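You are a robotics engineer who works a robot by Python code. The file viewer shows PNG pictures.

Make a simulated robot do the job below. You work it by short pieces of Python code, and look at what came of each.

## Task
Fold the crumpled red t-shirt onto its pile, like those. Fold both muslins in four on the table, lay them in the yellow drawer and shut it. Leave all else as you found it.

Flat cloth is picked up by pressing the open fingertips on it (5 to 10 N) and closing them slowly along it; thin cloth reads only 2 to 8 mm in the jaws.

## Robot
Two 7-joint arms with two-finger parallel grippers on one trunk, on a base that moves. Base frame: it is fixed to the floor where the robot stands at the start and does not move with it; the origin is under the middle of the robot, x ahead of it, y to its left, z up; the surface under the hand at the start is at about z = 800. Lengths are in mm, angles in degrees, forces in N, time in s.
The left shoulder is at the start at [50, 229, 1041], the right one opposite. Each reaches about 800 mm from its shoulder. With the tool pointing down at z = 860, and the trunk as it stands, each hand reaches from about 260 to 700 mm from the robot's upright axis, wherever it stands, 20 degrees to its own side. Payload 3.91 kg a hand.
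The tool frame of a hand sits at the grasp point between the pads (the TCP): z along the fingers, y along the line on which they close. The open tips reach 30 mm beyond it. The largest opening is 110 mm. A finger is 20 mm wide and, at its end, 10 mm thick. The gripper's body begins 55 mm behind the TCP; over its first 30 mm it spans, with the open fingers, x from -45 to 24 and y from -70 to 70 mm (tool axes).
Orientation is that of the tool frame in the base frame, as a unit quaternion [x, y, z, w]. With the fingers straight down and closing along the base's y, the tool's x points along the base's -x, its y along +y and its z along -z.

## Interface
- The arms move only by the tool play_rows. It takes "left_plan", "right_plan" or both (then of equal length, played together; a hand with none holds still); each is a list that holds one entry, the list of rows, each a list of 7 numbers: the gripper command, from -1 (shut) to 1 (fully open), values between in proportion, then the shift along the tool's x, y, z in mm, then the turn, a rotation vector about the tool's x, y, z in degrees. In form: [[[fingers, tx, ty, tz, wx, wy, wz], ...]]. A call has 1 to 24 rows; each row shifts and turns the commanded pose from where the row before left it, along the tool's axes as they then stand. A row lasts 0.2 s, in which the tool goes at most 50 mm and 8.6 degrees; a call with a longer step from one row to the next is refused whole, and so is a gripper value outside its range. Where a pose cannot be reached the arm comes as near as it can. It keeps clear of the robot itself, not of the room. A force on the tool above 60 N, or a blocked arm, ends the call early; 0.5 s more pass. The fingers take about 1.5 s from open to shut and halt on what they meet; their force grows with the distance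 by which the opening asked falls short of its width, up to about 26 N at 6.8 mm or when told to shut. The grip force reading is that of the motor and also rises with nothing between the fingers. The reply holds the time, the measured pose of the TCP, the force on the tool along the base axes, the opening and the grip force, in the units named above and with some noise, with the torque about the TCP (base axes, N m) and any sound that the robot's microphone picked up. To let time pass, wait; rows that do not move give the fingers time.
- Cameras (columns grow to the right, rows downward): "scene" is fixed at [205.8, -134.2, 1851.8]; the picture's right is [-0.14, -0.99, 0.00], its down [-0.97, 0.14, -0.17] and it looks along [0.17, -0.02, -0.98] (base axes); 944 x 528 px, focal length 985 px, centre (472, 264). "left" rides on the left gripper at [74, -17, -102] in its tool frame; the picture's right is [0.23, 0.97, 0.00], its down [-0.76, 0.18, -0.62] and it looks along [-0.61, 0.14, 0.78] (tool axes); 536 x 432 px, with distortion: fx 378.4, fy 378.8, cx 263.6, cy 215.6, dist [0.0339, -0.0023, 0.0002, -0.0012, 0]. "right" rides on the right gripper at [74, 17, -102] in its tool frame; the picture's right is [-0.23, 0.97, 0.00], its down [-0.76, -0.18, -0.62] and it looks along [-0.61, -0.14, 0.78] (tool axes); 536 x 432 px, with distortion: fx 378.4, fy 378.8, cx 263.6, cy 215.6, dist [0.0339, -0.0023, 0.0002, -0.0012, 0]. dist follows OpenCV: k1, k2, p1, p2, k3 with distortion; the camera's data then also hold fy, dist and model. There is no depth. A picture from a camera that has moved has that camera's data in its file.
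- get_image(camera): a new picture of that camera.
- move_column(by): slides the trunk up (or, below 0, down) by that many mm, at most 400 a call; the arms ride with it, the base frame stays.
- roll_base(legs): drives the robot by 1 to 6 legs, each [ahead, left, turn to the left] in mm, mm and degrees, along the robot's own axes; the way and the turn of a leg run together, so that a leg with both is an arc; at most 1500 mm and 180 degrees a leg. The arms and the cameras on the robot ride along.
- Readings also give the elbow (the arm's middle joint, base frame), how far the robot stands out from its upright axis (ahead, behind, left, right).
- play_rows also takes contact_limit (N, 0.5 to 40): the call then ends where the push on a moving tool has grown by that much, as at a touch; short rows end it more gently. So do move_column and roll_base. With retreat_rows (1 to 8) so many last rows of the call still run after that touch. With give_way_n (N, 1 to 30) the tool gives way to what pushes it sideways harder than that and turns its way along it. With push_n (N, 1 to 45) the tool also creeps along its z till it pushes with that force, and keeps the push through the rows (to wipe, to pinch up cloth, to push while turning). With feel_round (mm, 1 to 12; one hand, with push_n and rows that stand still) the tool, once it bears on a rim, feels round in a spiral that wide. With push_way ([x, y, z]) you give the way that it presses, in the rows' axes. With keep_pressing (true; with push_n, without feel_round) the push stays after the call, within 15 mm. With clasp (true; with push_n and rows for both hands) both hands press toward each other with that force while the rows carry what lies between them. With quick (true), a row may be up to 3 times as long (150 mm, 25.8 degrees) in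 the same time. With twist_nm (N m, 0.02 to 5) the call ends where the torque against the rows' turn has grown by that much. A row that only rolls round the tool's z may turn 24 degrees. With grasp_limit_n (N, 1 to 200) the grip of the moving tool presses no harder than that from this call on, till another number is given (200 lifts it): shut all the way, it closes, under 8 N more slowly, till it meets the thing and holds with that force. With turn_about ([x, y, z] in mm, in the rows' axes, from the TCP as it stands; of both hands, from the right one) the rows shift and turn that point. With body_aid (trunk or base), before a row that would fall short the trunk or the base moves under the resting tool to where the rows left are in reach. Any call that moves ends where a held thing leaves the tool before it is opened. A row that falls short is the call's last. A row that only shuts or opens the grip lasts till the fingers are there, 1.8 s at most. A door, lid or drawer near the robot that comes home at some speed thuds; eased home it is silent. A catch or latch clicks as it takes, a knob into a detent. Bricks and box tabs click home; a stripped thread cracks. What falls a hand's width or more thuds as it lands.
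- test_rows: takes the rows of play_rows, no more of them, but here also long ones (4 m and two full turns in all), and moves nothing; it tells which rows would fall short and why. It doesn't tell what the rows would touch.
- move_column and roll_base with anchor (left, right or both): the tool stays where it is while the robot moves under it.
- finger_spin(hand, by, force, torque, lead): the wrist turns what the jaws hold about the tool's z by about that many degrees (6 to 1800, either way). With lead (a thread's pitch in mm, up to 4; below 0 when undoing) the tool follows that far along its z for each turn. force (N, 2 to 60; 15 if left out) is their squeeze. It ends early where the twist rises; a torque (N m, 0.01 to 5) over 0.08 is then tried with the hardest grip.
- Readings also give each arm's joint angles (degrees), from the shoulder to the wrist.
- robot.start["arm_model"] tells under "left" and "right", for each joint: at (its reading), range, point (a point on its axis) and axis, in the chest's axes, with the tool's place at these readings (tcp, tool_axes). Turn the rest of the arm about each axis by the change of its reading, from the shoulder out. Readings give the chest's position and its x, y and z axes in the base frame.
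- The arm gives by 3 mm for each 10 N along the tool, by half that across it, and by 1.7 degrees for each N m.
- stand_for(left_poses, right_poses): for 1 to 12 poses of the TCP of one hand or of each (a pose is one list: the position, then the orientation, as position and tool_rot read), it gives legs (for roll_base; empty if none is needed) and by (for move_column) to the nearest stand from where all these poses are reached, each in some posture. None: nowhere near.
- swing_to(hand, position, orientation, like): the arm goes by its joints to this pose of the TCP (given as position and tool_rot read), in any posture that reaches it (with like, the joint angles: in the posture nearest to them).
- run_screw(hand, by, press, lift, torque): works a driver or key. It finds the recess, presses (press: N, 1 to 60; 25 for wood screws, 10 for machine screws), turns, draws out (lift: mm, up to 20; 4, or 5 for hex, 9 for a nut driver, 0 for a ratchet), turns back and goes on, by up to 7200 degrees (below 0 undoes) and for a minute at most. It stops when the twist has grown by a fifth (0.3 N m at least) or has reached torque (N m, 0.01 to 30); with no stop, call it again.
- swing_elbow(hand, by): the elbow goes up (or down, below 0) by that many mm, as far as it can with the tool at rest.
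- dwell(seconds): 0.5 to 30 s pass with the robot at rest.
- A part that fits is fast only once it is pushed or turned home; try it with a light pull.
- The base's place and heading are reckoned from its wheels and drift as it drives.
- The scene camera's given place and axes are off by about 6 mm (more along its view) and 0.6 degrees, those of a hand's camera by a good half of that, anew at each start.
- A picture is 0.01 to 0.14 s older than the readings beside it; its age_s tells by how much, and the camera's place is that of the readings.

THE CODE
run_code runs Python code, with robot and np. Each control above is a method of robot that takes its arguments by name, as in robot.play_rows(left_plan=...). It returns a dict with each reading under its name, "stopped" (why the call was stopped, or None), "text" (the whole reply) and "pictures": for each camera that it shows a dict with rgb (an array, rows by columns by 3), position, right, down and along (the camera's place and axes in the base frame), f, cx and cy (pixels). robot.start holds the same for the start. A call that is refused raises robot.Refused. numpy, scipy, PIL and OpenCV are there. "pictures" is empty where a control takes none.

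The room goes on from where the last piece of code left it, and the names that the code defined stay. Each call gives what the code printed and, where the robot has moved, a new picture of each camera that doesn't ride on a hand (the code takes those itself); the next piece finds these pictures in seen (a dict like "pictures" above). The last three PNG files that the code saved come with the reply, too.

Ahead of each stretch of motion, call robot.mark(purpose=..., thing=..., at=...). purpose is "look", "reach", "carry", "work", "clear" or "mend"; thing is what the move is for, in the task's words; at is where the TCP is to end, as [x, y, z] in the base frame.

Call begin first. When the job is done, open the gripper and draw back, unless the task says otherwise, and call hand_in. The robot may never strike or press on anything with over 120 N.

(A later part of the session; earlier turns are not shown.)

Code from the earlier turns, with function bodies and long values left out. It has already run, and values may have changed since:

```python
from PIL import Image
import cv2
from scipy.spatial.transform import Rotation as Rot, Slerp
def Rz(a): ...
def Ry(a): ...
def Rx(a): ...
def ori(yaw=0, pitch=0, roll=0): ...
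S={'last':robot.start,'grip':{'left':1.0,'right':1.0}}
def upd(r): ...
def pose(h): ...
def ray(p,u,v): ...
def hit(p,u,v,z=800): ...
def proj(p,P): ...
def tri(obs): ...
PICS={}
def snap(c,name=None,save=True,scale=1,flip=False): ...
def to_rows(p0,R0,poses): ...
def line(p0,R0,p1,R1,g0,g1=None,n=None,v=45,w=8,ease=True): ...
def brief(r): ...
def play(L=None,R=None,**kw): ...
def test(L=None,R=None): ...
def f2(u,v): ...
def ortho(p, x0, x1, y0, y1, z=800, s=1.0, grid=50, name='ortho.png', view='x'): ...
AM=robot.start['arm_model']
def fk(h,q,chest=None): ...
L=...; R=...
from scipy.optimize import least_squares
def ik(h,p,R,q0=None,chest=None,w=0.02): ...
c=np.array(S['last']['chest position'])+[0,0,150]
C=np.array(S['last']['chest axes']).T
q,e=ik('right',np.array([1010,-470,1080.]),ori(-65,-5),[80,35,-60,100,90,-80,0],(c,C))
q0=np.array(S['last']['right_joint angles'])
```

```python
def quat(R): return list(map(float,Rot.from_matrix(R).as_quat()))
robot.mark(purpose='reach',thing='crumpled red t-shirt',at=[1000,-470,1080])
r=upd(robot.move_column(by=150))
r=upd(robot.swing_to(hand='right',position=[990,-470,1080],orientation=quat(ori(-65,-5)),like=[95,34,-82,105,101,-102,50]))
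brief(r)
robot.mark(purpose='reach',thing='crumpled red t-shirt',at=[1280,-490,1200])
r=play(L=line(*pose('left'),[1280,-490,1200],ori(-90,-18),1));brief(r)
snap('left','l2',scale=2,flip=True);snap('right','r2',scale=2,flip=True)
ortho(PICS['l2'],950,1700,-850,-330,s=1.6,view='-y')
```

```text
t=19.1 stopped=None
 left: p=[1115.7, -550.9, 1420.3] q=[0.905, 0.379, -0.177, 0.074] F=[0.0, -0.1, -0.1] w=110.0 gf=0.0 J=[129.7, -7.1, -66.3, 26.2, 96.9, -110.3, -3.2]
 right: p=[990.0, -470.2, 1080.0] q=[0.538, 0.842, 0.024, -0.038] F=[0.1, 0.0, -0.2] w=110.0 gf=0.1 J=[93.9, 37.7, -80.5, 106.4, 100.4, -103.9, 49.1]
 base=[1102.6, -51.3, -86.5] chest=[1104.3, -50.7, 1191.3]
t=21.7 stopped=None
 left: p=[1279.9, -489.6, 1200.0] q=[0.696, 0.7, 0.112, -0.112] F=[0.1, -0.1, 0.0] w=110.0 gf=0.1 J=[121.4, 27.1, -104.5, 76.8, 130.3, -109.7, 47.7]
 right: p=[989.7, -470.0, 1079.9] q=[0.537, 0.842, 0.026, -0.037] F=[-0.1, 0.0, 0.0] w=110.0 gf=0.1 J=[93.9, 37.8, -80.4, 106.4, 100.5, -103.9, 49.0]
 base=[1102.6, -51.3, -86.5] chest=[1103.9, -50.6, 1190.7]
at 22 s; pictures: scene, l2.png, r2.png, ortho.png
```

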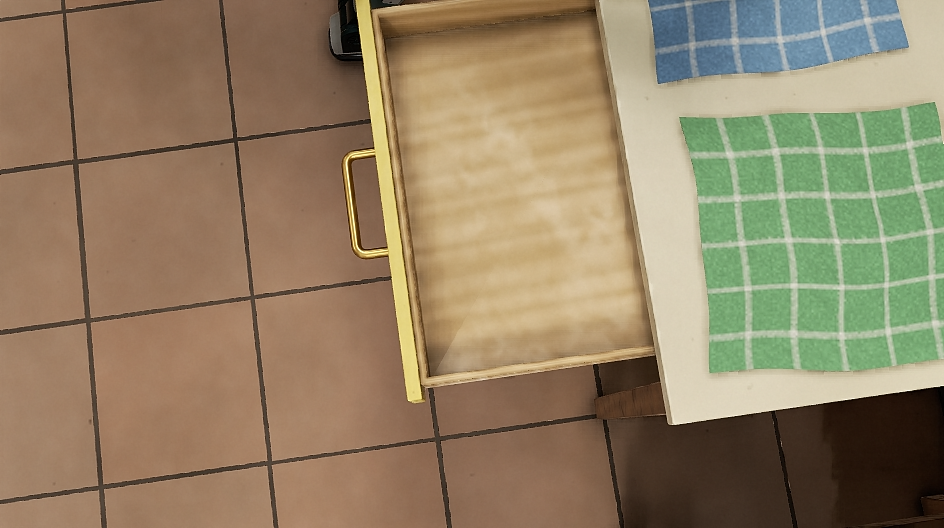

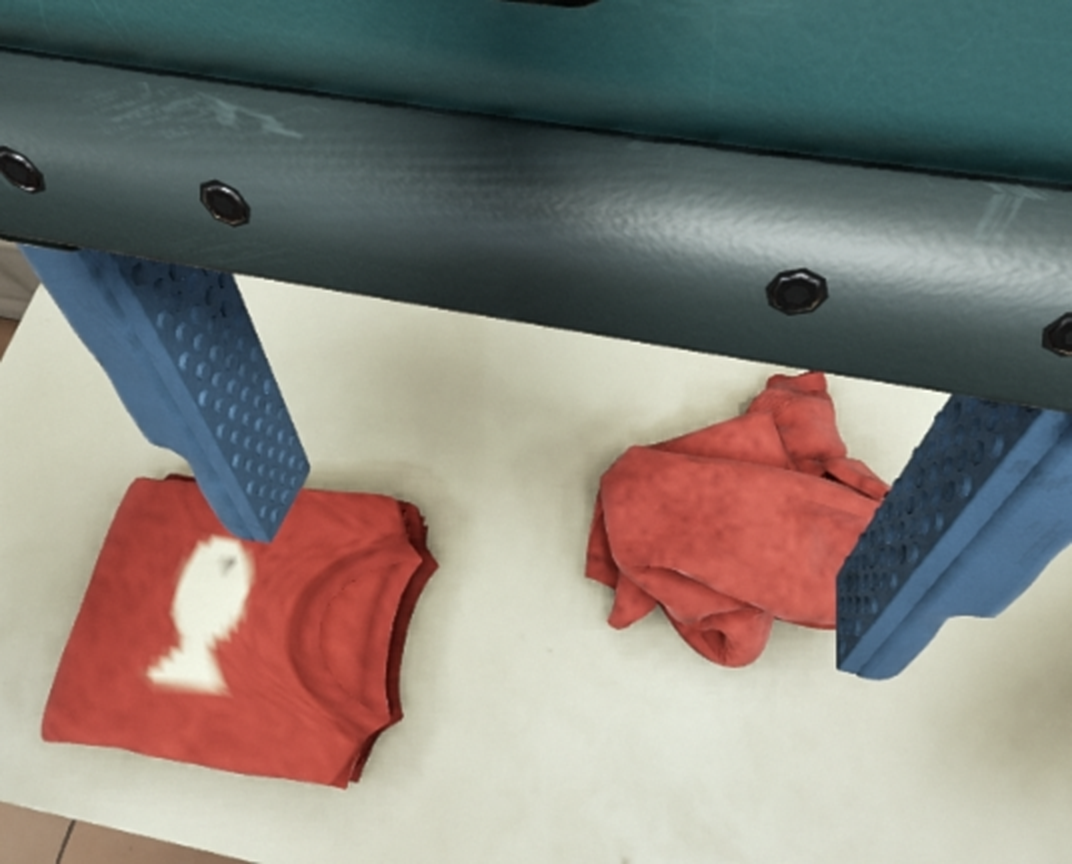

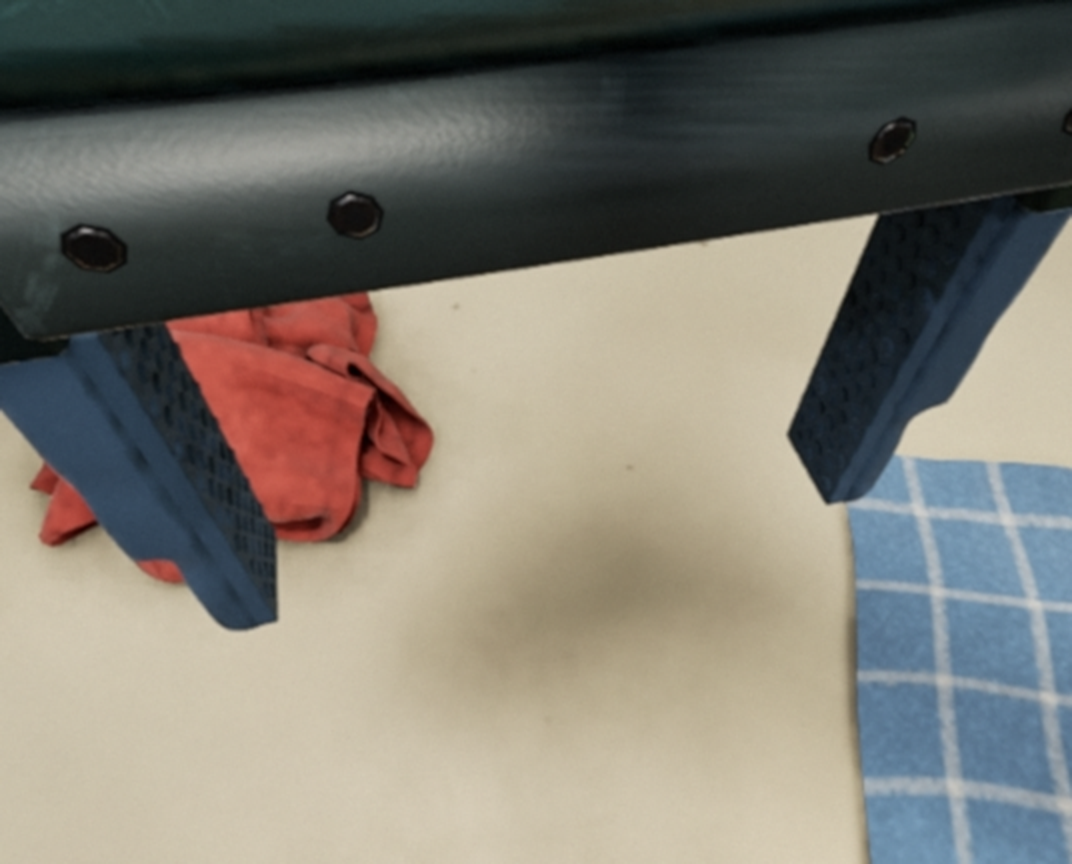

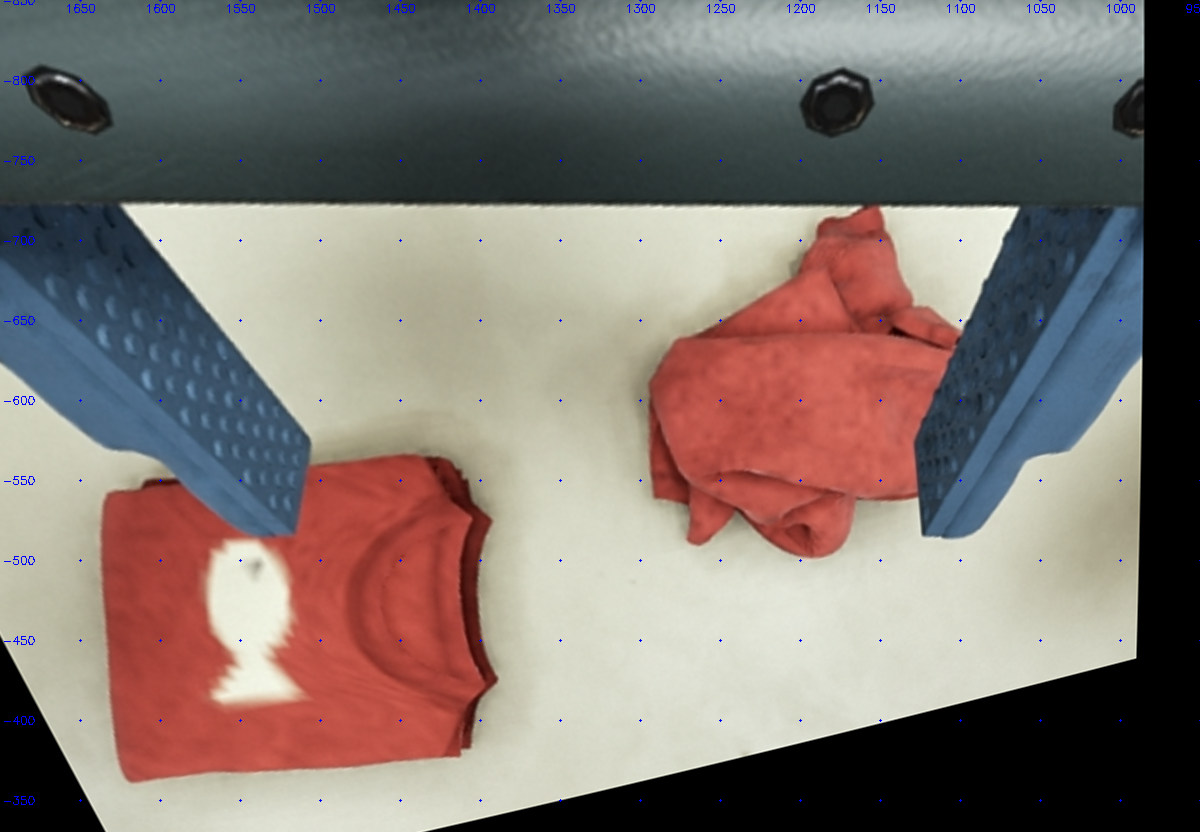

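```python
def snapavg(c,name,n=6):
    ps=[robot.get_image(camera=c)['pictures'][c] for i in range(n)]
    p=dict(ps[0]);p['rgb']=np.mean([q['rgb'] for q in ps],0).round().astype(np.uint8)
    for k in('position','right','down','along'): p[k]=np.mean([q[k] for q in ps],0)
    PICS[name]=p;return p
def zoom(name,box,k=5,out=None,enh=True):
    # box in the 2x flipped picture's px; ticks are drawn in those px
    p=PICS[name];im=np.ascontiguousarray(p['rgb'][::-1,::-1])
    x0,y0,x1,y1=[int(b)//2 for b in box];c=im[y0:y1,x0:x1]
    c=cv2.resize(c,None,fx=k,fy=k,interpolation=cv2.INTER_CUBIC)
    if enh:
        lab=cv2.cvtColor(c,cv2.COLOR_RGB2LAB).astype(np.float32);Lc=lab[...,0]
        lab[...,0]=np.clip(Lc+1.3*(cv2.GaussianBlur(Lc,(0,0),k*0.4)-cv2.GaussianBlur(Lc,(0,0),k*3))+10,0,255)
        c=cv2.cvtColor(lab.astype(np.uint8),cv2.COLOR_LAB2RGB)
    st=50 if k>=4 else 100
    for u in range(int(np.ceil(x0*2/st))*st,x1*2,st):
        a=int((u/2-x0)*k);cv2.line(c,(a,0),(a,8),(0,0,255),1);cv2.putText(c,str(u),(a-14,22),0,0.45,(0,0,255),1)
    for v in range(int(np.ceil(y0*2/st))*st,y1*2,st):
        a=int((v/2-y0)*k);cv2.line(c,(0,a),(8,a),(0,0,255),1);cv2.putText(c,str(v),(10,a+5),0,0.45,(0,0,255),1)
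    Image.fromarray(c).save(out or f'z_{name}.png')
    S['z'+name]=(x0,y0,k)
def zp(name,a,b):
    x0,y0,k=S['z'+name];return PICS[name],535.5-(x0+a/k),431.5-(y0+b/k)
snapavg('left','l2');snapavg('right','r2')
zoom('l2',(560,350,920,690),6);zoom('r2',(10,270,470,610),5)
```

```text
at 22 s; pictures: z_l2.png, z_r2.png
```

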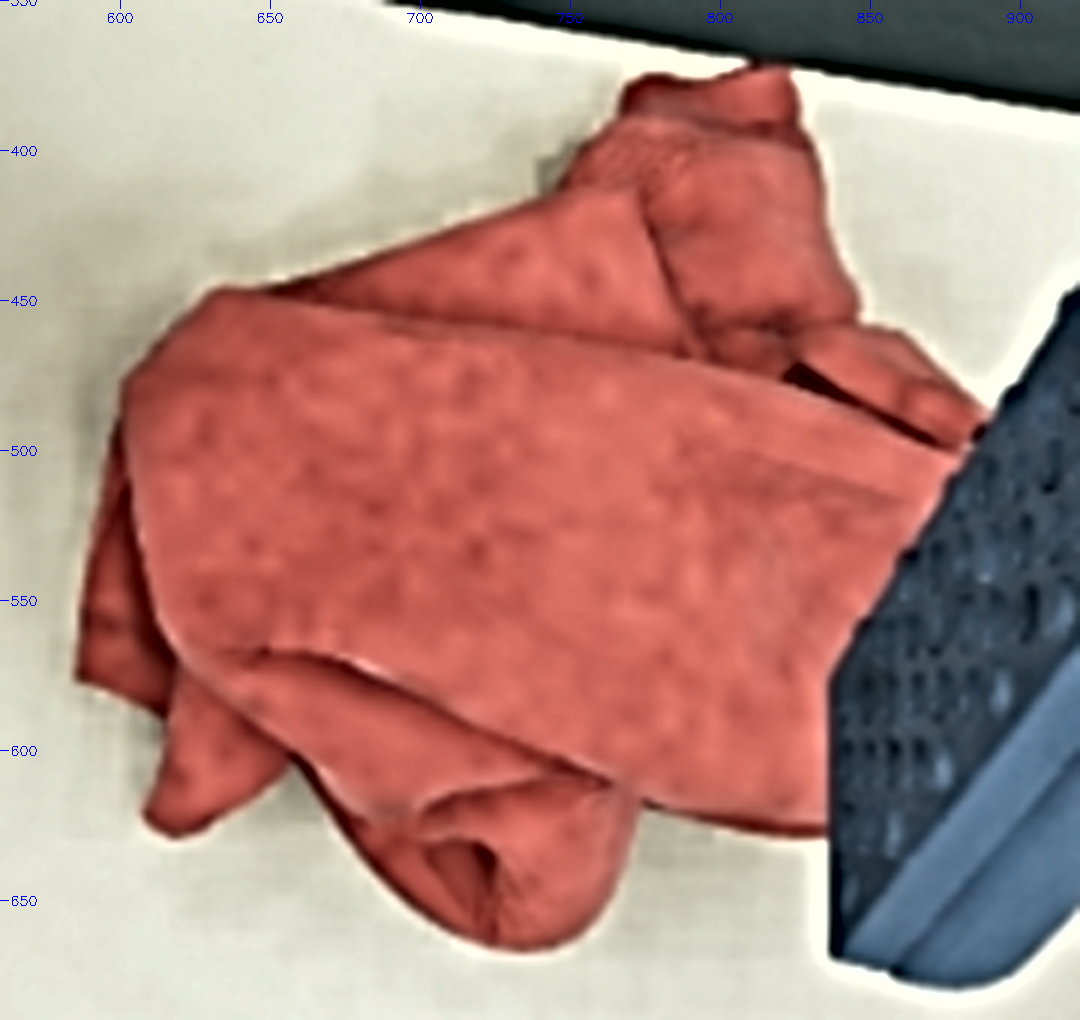

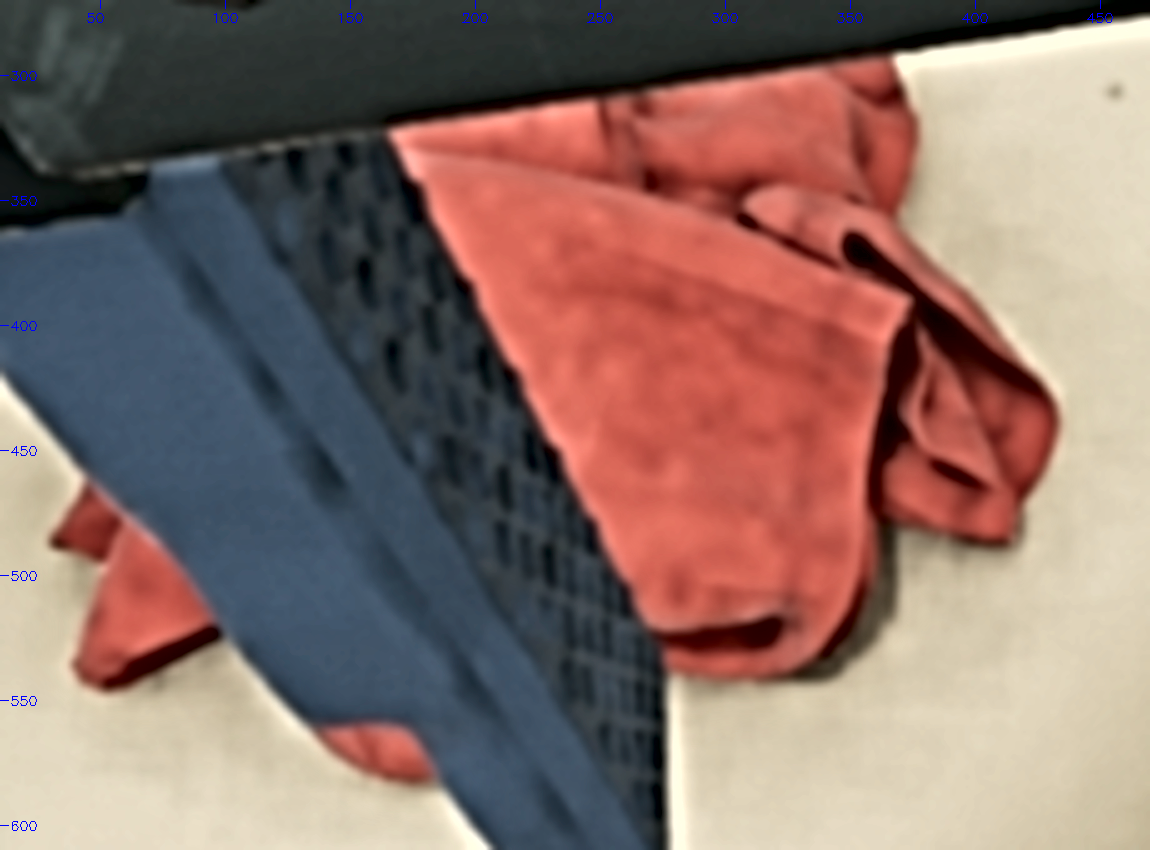

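```python
for n,a,b in [('gap',(785,375),(745,215)),('tip1',(175,836),(105,688)),('tip2',(78,680),(50,545)),('gap2',(975,435),(850,240)),('notch',(700,350),(645,180))]:
    X,e=tri([zp('l2',*a),zp('r2',*b)]);print(n,X,np.round(e,1))
for z in (820,830,840,850,860,870,880):
    P=hit(*zp('r2',910,297),z);uv=proj(PICS['l2'],P)[0];x0,y0,k=S['zl2']
    print(z,P,((535.5-uv[0]-x0)*k,(431.5-uv[1]-y0)*k))
ortho(PICS['r2'],950,1350,-750,-400,z=850,s=2.5,view='-y',name='o1.png')
ortho(PICS['l2'],950,1350,-750,-400,z=850,s=2.5,view='-y',name='o2.png');
```

```text
gap [1154.9 -628.2  862.5] [8.5 8.5]
tip1 [1261.4 -514.9  816.3] [6.9 6.9]
tip2 [1288.1 -542.2  820.1] [6.6 6.6]
gap2 [1122.7 -616.1  878.8] [7.5 7.5]
notch [1174.  -626.6  871.5] [8.1 8.1]
820 [1128.5 -652.9  820. ] (np.float64(888.5166853070964), np.float64(319.745493963281))
830 [1124.5 -646.1  830. ] (np.float64(919.6798087949796), np.float64(337.0116130719542))
840 [1120.4 -639.4  840. ] (np.float64(952.4357051873701), np.float64(355.15225851462645))
850 [1116.3 -632.7  850. ] (np.float64(986.9112006980783), np.float64(374.2365232518056))
860 [1112.2 -625.9  860. ] (np.float64(1023.2470870956708), np.float64(394.34106231412903))
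870 [1108.1 -619.2  870. ] (np.float64(1061.6001113181198), np.float64(415.5511657818051))
880 [1104.1 -612.5  880. ] (np.float64(1102.1453162417865), np.float64(437.9620207780899))
at 22 s; pictures: o1.png, o2.png
```

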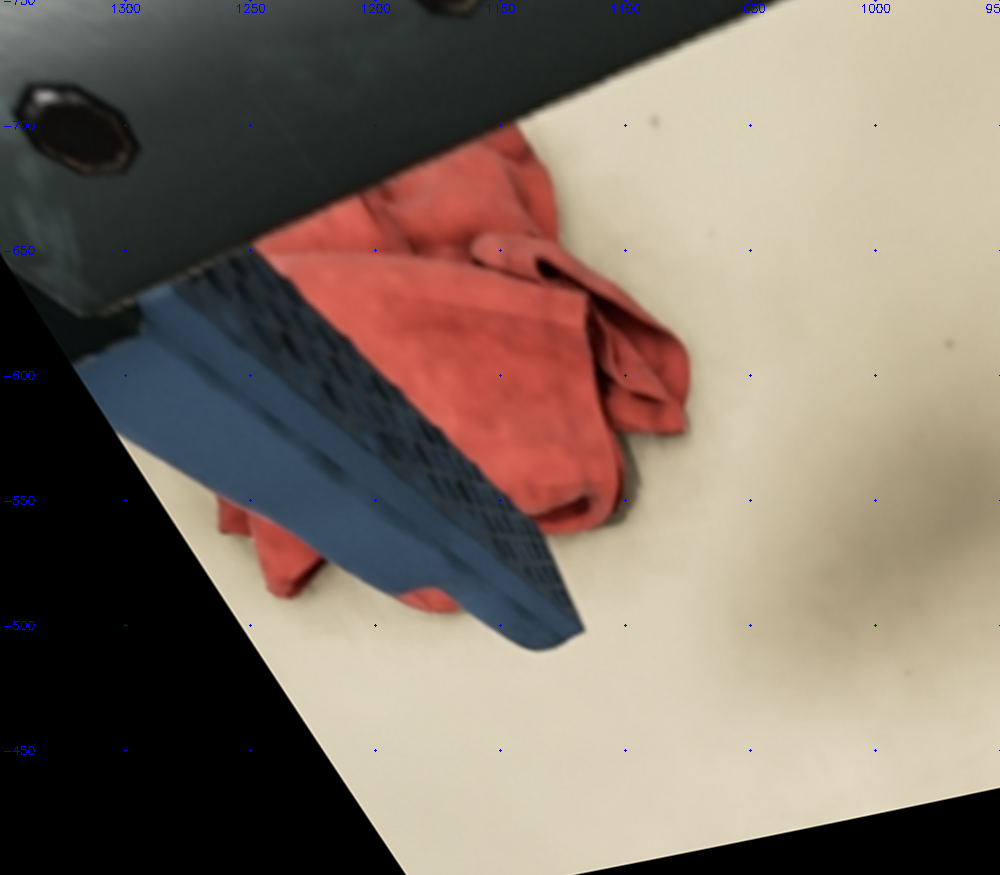

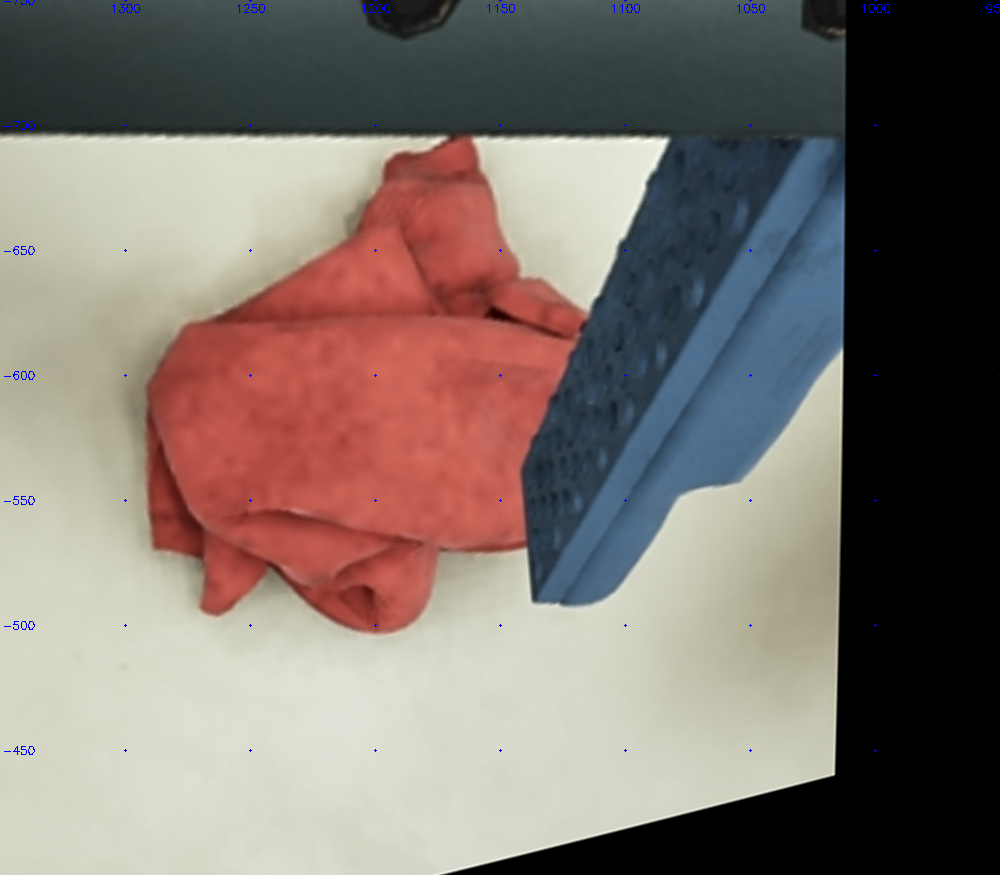

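```python
r=upd(robot.get_image(camera='left'))
for h,name,boxes in [('left','l2',[(200,420,340,560),(800,550,940,690)]),('right','r2',[(170,500,310,640),(760,390,900,530)])]:
    p=PICS[name];P,R=pose(h);tiles=[]
    print(h,R.T@(p['position']-P),(R.T@p['right']).round(4).tolist(),(R.T@p['down']).round(4).tolist(),(R.T@p['along']).round(4).tolist())
    pts=np.array([[x,y,30] for y in(55,-55,65,-65) for x in(10,-10)],float)
    uv=proj(p,P+pts@R.T);fl=np.stack([(535.5-uv[:,0])*2,(431.5-uv[:,1])*2],1)
    print(np.c_[pts,fl])
    for b in boxes:
        im=np.ascontiguousarray(p['rgb'][::-1,::-1])[b[1]//2:b[3]//2,b[0]//2:b[2]//2]
        im=cv2.resize(im,None,fx=8,fy=8,interpolation=cv2.INTER_CUBIC)
        im=(255*(im/255.)**0.7).astype(np.uint8)
        for u,v in fl: cv2.circle(im,(int((u-b[0])*4),int((v-b[1])*4)),4,(255,255,0),-1)
        tiles.append(im)
    Image.fromarray(np.hstack(tiles)).save(f'tips_{h}.png')
```

```text
left [  73.2  -17.6 -102.1] [0.2258, 0.9742, -0.0014] [-0.7619, 0.1757, -0.6233] [-0.607, 0.1419, 0.7819]
[[ 10.   55.   30.  262.7 539.1]
 [-10.   55.   30.  304.8 460.4]
 [ 10.  -55.   30.  829.  660.1]
 [-10.  -55.   30.  828.3 562.8]
 [ 10.   65.   30.  216.7 529.5]
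 [-10.   65.   30.  261.9 452.2]
 [ 10.  -65.   30.  888.  673. ]
 [-10.  -65.   30.  882.3 573.5]]
right [  73.4   17.6 -102.1] [-0.2285, 0.9735, -0.0006] [-0.7611, -0.179, -0.6234] [-0.6071, -0.142, 0.7818]
[[ 10.   55.   30.  260.3 659.5]
 [-10.   55.   30.  260.5 562.6]
 [ 10.  -55.   30.  825.5 537.4]
 [-10.  -55.   30.  782.9 458.9]
 [ 10.   65.   30.  201.7 672.5]
 [-10.   65.   30.  206.9 573.4]
 [ 10.  -65.   30.  871.7 527.7]
 [-10.  -65.   30.  826.  450.5]]
at 22 s; pictures: tips_left.png, tips_right.png
```

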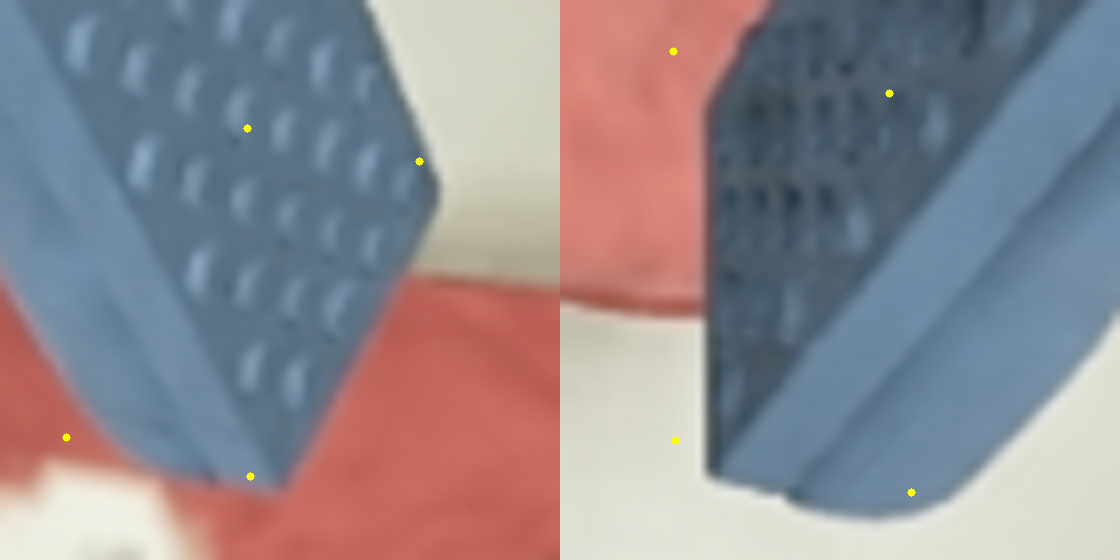

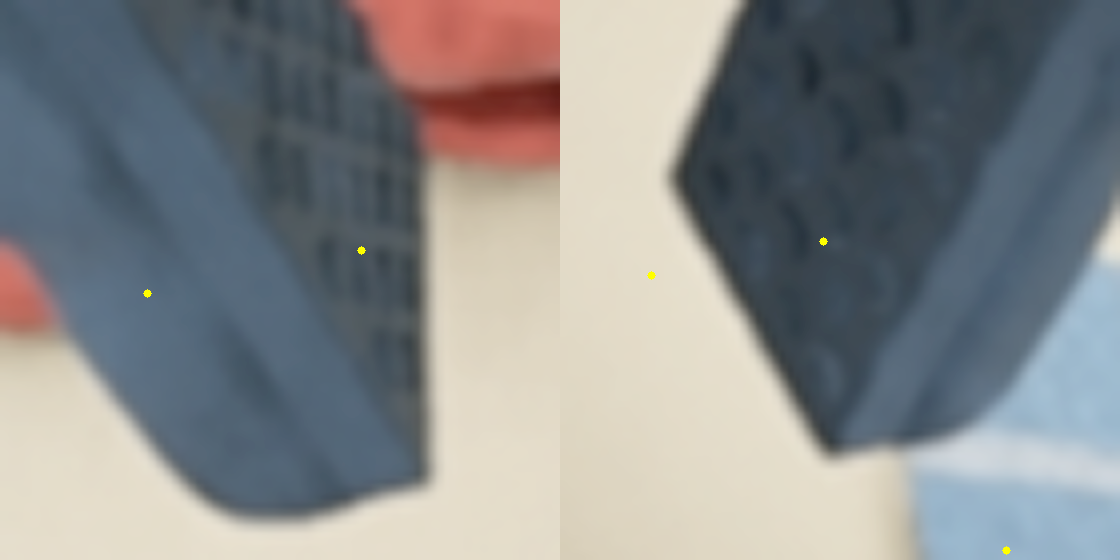

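```python
OBS={'left':[(270.8,542.5),(310.3,468.8),(836.8,668.8),(836.8,577)],'right':[(277.5,621.3),(275.5,531.3),(828,504.5),(787.5,435)]}
CAL={}
def corr(p,x):
    q=dict(p);M=np.stack([p['right'],p['down'],p['along']],1)
    U,_,Vt=np.linalg.svd(M);M=U@Vt
    q['position']=np.array(p['position'])+M@x[:3];M2=M@Rot.from_rotvec(x[3:6],degrees=True).as_matrix()
    q['right'],q['down'],q['along']=M2.T;return q
RAW={k:PICS[k] for k in('l2','r2')}
poses0={h:pose(h) for h in('left','right')}
match=[((785,375),(745,215)),((175,836),(105,688)),((78,680),(50,545)),((700,350),(645,180))]
def res(x):
    out=[];cp={}
    for i,(h,name) in enumerate([('left','l2'),('right','r2')]):
        p=corr(RAW[name],x[6*i:6*i+6]);cp[name]=p;P,R=poses0[h]
        pts=np.array([[a*x[12],y*x[13],30+x[14]] for y in(1,-1) for a in(1,-1)],float)
        uv=proj(p,P+pts@R.T);fl=np.stack([(535.5-uv[:,0])*2,(431.5-uv[:,1])*2],1)
        out+=list(((fl-OBS[h])/1.5).ravel())+list(x[6*i:6*i+3]/3.)+list(x[6*i+3:6*i+6]/0.4)
    out+=[(x[12]-10)/1,(x[13]-55)/0.5,x[14]/1.]
    cp['r2']['position']=cp['r2']['position']+x[15:18];out+=list(x[15:18]/3.5)
    for a,b in match:
        X,e=tri([(cp['l2'],)+zp('l2',*a)[1:],(cp['r2'],)+zp('r2',*b)[1:]]);out.append(e[0]/2)
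    return np.array(out)
s=least_squares(res,np.r_[np.zeros(12),10,55,0,0,0,0]);print(s.x.round(2).tolist());print(s.fun)
CAL={'left':s.x[:6],'right':s.x[6:12]}
PICS['l2']=corr(RAW['l2'],CAL['left']);PICS['r2']=corr(RAW['r2'],CAL['right'])
def shot(c,name,n=4,save=True):
    ps=[robot.get_image(camera=c)['pictures'][c] for i in range(n)]
    p=dict(ps[0]);p['rgb']=np.mean([q['rgb'] for q in ps],0).round().astype(np.uint8)
    for k in('position','right','down','along'): p[k]=np.mean([q[k] for q in ps],0)
    if c in CAL: p=corr(p,CAL[c])
    PICS[name]=p
    if save:
        im=Image.fromarray(p['rgb'])
        if c!='scene': im=im.resize((1072,864),Image.BICUBIC).rotate(180)
        im.save(name+'.png')
    return p
def fp(name,u,v): return PICS[name],535.5-u/2,431.5-v/2
def topx(name,P):
    uv=proj(PICS[name],P);return np.stack([(535.5-uv[:,0])*2,(431.5-uv[:,1])*2],1)
for a,b in match:
    X,e=tri([zp('l2',*a),zp('r2',*b)]);print(X,np.round(e,1))
for z in (840,850,860,870,880):
    P=hit(*zp('r2',910,297),z);uv=proj(PICS['l2'],P)[0];x0,y0,k=S['zl2']
    print(z,P,np.array([(535.5-uv[0]-x0)*k,(431.5-uv[1]-y0)*k]))
```

```text
[1.59, 1.02, 0.39, -0.24, 0.0, -0.43, 1.77, -4.68, -2.81, 0.39, 0.03, -0.09, 9.45, 54.91, -0.09, 1.28, 2.55, -1.54]
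[-0.1  0.5  0.2 -0.2  0.2  0.2 -0.4 -0.5  0.5  0.3  0.1 -0.6  0.  -1.1 -0.4 -0.8  0.2  1.1 -0.2  0.5  0.5 -0.6  0.6 -1.6 -0.9  1.   0.1 -0.2 -0.6 -0.2 -0.1
  0.4  0.7 -0.4  0.8  0.1  0.3  0.6]
[1157.6 -630.3  854.3] [3.2 3.2]
[1264.3 -513.5  809.7] [1.2 1.2]
[1291.6 -541.1  813.4] [1. 1.]
[1177.  -628.3  863.8] [2.9 2.9]
840 [1119.9 -629.8  840. ] [959.2 420.4]
850 [1115.8 -623.2  850. ] [994.  440.7]
860 [1111.8 -616.5  860. ] [1030.6  462. ]
870 [1107.7 -609.9  870. ] [1069.3  484.5]
880 [1103.7 -603.3  880. ] [1110.2  508.4]
at 22 s; pictures: none, as the robot has not moved
```

```python
def G(w): return w/55.-1
robot.mark(purpose='reach',thing='hem corner of the red t-shirt',at=[1105,-605,965])
R=line(*pose('right'),[1105,-605,965],ori(-10,0),1,G(80))
print(test(None,R))
r=play(R=R);brief(r)
shot('right','r3')
```

```text
every row is in reach
t=24.1 stopped=None
 left: p=[1279.9, -489.5, 1200.2] q=[0.698, 0.699, 0.111, -0.111] F=[0.1, 0.1, 0.1] w=110.0 gf=0.2 J=[121.3, 27.2, -104.5, 77.2, 130.0, -109.4, 47.7]
 right: p=[1104.8, -606.0, 965.5] q=[0.088, 0.996, -0.002, -0.002] F=[0.1, -0.1, 0.2] w=81.7 gf=0.1 J=[84.3, 9.5, -87.3, 62.6, 83.9, -89.0, -23.4]
 base=[1102.6, -51.3, -86.5] chest=[1104.3, -50.7, 1192.9]
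at 24 s; pictures: scene, r3.png
```

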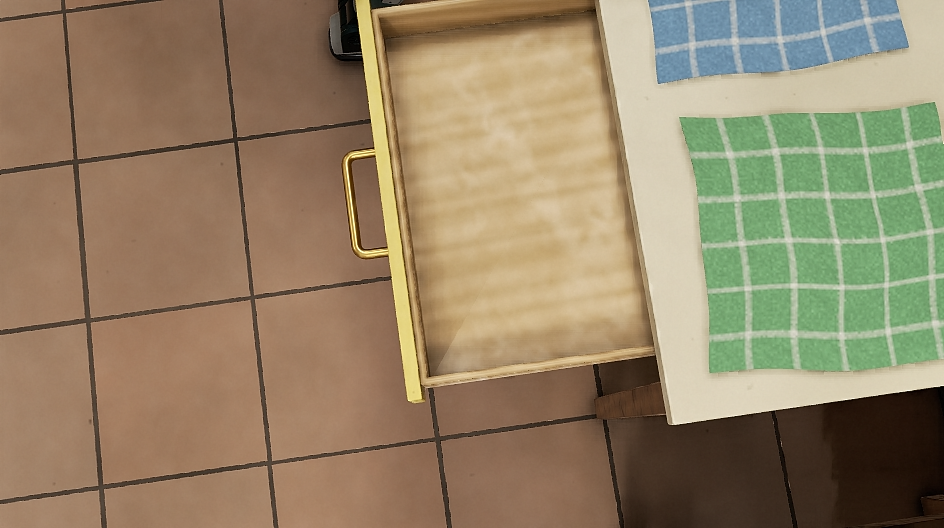

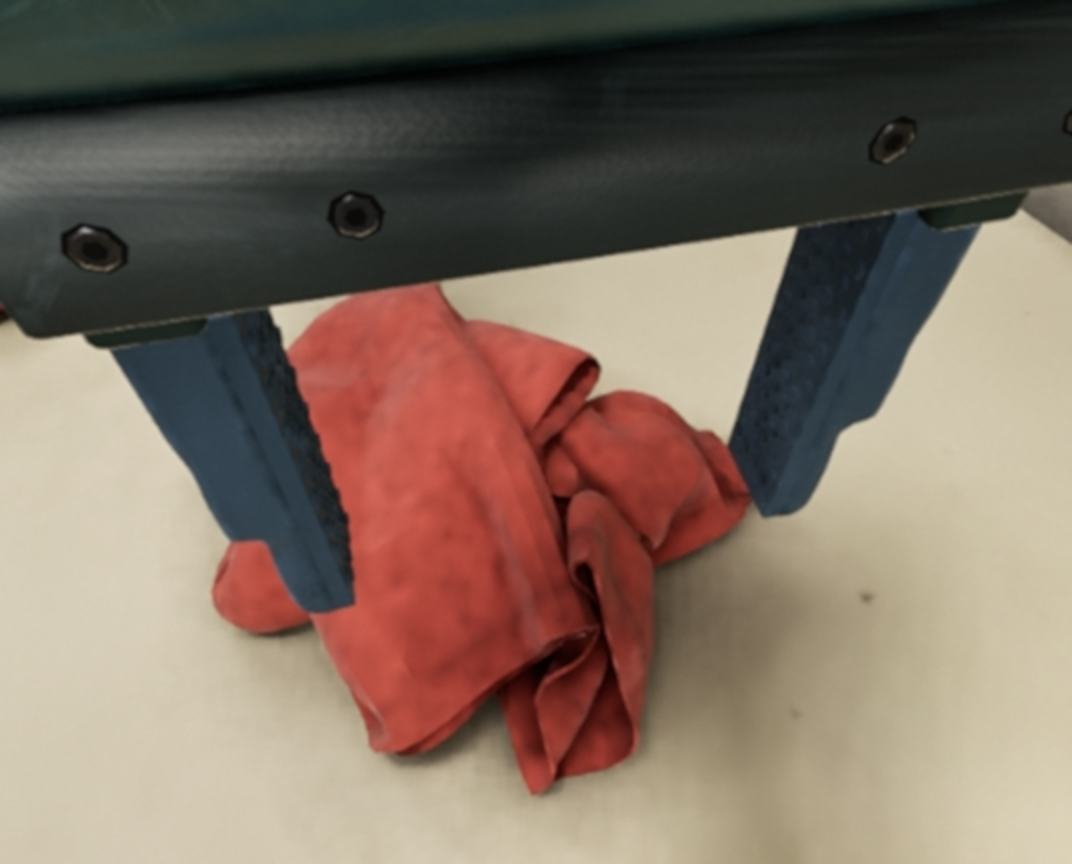

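```python
zoom('r3',(330,440,730,820),5)
for n,a,b in [('corner',(595,628),(910,297)),('low tip',(538,795),(1010,543)),('flap low',(385,752),(770,650)),('loop',(580,567),(850,240))]:
    X,e=tri([fp('r3',*a),zp('r2',*b)]);print(n,X,np.round(e,1))
X,e=tri([fp('r3',867,597),fp('r2',456,306)]);print('spot',X,e)
X,e=tri([fp('r3',797,713),fp('r2',456,306)]);print('spot alt',X,e)
```

```text
corner [1115.2 -625.   846.9] [1.8 1.8]
low tip [1088.8 -594.4  799.3] [1.9 1.9]
flap low [1123.  -552.2  810.3] [7.1 7.1]
loop [1126.5 -625.   864.5] [0.7 0.7]
spot [1104.8 -740.2  794.3] [np.float64(1.3797962015270024), np.float64(1.3797962015268344)]
spot alt [1061.1 -634.2  918.6] [np.float64(5.249345054698357), np.float64(5.249345054698466)]
at 24 s; pictures: z_r3.png
```

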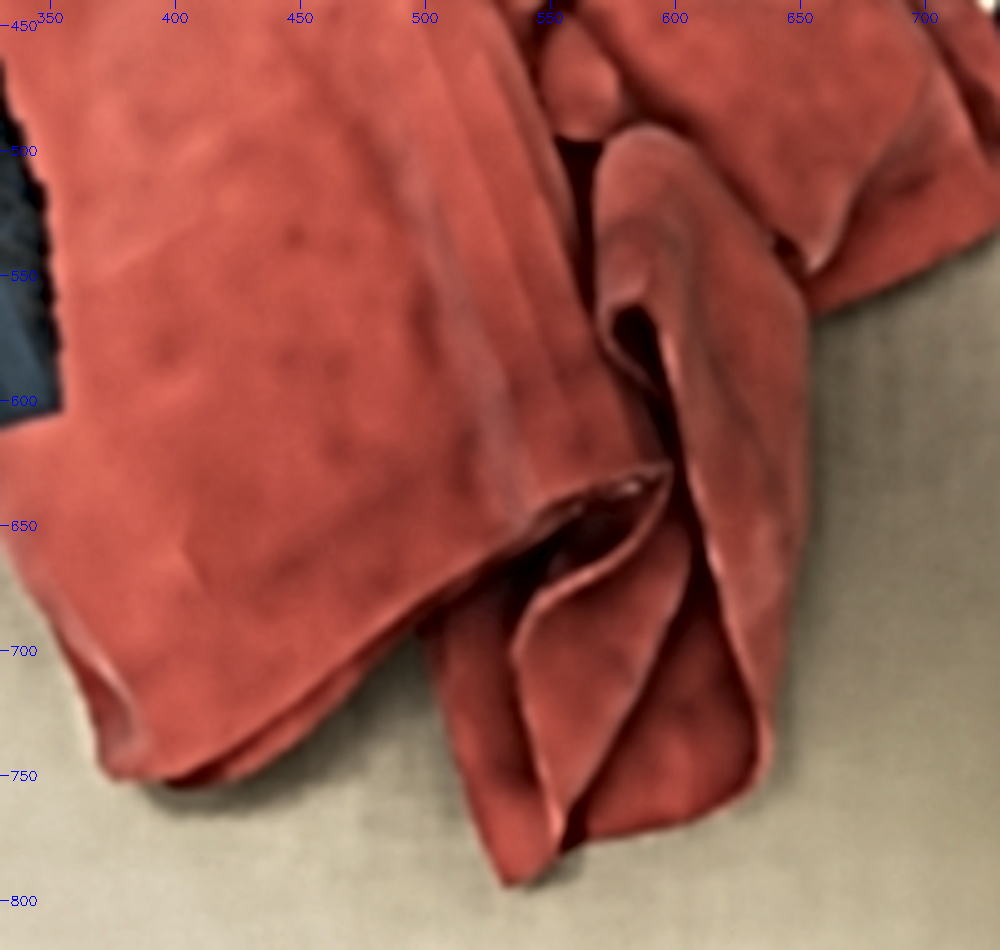

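```python
for n,a,b in [('ridge end',(540,648),(887,345)),('2nd bend',(543,680),(900,415)),('2nd bend b',(537,700),(918,445)),('zig',(555,775),(1000,490)),('zag',(605,660),(935,345)),('outer',(638,745),(1057,410)),('loop back',(585,493),(770,188))]:
    X,e=tri([fp('r3',*a),zp('r2',*b)]);print(n,X,np.round(e,1))
for yaw,pit,rol in [(-90,0,25),(-90,0,35),(-90,10,35),(-90,0,50)]:
    q,e=ik('right',np.array([1110,-612,870.]),ori(yaw,pit,rol));print('R',yaw,pit,rol,q,round(e,1),ori(yaw,pit,rol)[:,2].round(2).tolist())
    q,e=ik('left',np.array([1110,-612,870.]),ori(yaw,pit,rol));print('L',q,round(e,1))
```

```text
ridge end [1112.  -605.4  856.8] [1.6 1.6]
2nd bend [1114.3 -606.9  826.1] [2.5 2.5]
2nd bend b [1110.4 -603.3  820.5] [2. 2.]
zig [1090.  -600.1  813.4] [2.9 2.9]
zag [1113.6 -628.7  823.4] [2.7 2.7]
outer [1088.8 -631.3  800.8] [1.2 1.2]
loop back [1152.3 -639.3  858.6] [0.1 0.1]
R -90 0 25 [ 67.5  17.6 -78.7  63.   87.1 -65.9  43.1] 0.0 [0.42, 0.0, -0.91]
L [ 73.7 -23.  -91.3  19.3  60.9 -90.9  41.4] 12.5
R -90 0 35 [ 64.1  20.8 -75.6  63.9  94.2 -60.2  36. ] 0.0 [0.57, 0.0, -0.82]
L [ 71.9 -23.  -90.4  23.   51.8 -95.5  44. ] 26.7
R -90 10 35 [ 61.   24.2 -73.9  72.8  83.  -53.6  39.4] 0.0 [0.57, -0.14, -0.81]
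L [ 70.7 -23.  -90.7  25.5  45.6 -94.1  51.3] 13.8
R -90 0 50 [ 57.7  23.  -69.2  62.2 106.8 -55.4  21.3] 0.0 [0.77, 0.0, -0.64]
L [  68.9  -23.   -90.2   27.2   39.4 -102.2   45. ] 49.0
at 24 s; pictures: none, as the robot has not moved
```

```python
Rg=ori(-90,0,50);a=Rg[:,2]
tgt=np.array([1117,-607,864.]);pre=tgt-45*a
robot.mark(purpose='reach',thing='hem corner of the red t-shirt',at=tgt.tolist())
R=line(*pose('right'),pre,Rg,G(80),G(40))
print(test(None,R))
r=play(R=R);brief(r)
shot('right','r4')
def mark_pts(name,pts,out=None,cols=None):
    im=np.array(Image.fromarray(PICS[name]['rgb']).resize((1072,864),Image.BICUBIC).rotate(180))
    for i,(u,v) in enumerate(topx(name,np.array(pts,float))):
        cv2.circle(im,(int(u),int(v)),3,(255,255,0),-1);cv2.putText(im,str(i),(int(u)+4,int(v)-4),0,0.45,(255,255,0),1)
    Image.fromarray(im).save(out or name+'.png')
mark_pts('r4',[[1115,-625,847],[1112,-605,857],[1114,-607,826],[1089,-594,799],[1112,-607,842]])
```

```text
every row is in reach
t=27.3 stopped=None
 left: p=[1279.9, -489.5, 1200.1] q=[0.698, 0.699, 0.111, -0.111] F=[0.1, 0.1, 0.0] w=110.0 gf=0.0 J=[121.4, 27.2, -104.4, 77.0, 130.1, -109.5, 47.6]
 right: p=[1082.6, -606.5, 892.7] q=[0.638, 0.643, 0.299, 0.298] F=[0.2, 0.2, 0.0] w=39.7 gf=0.1 J=[58.3, 28.6, -67.8, 68.5, 107.2, -57.6, 23.3]
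 base=[1102.6, -51.3, -86.5] chest=[1104.0, -50.5, 1191.7]
at 27 s; pictures: scene, r4.png
```

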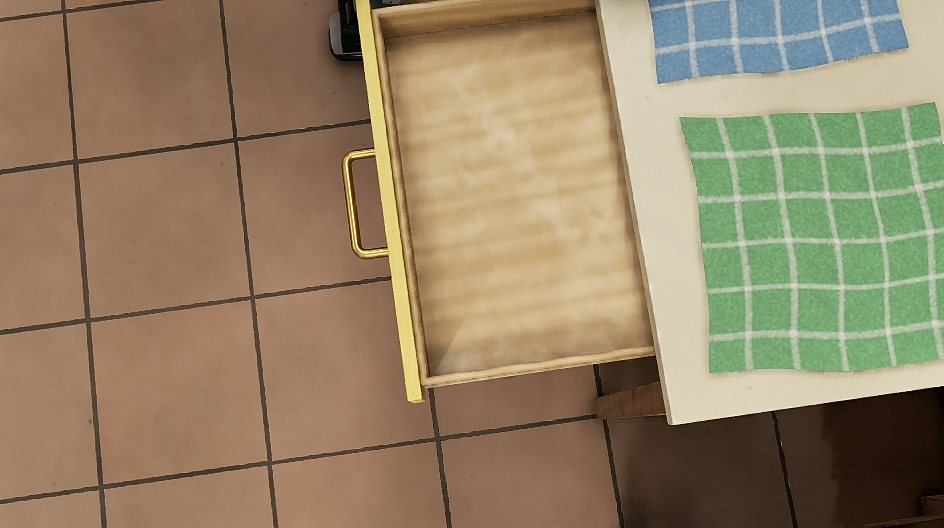

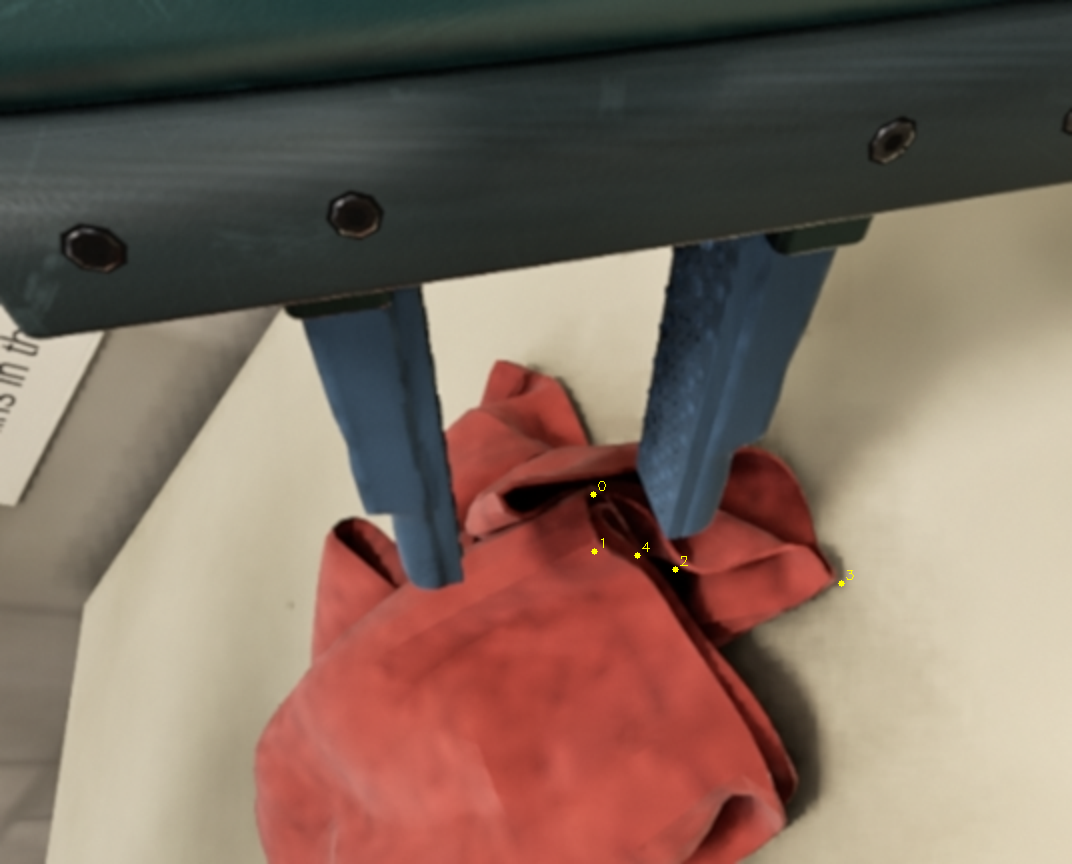

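```python
shot('right','r4',n=12,save=False)
p=PICS['r4'];im=np.ascontiguousarray(p['rgb'][::-1,::-1])[210:370,230:430]
im=(255*(im/255.)**0.55).astype(np.uint8);Image.fromarray(cv2.resize(im,None,fx=6,fy=6,interpolation=cv2.INTER_CUBIC)).save('a.png')
shot('right','r3b',n=1,save=False)
p=PICS['r3'];im=np.ascontiguousarray(p['rgb'][::-1,::-1])[270:405,215:340]
im=(255*(im/255.)**0.55).astype(np.uint8);Image.fromarray(cv2.resize(im,None,fx=8,fy=8,interpolation=cv2.INTER_CUBIC)).save('b.png')
```

```text
at 27 s; pictures: a.png, b.png
```

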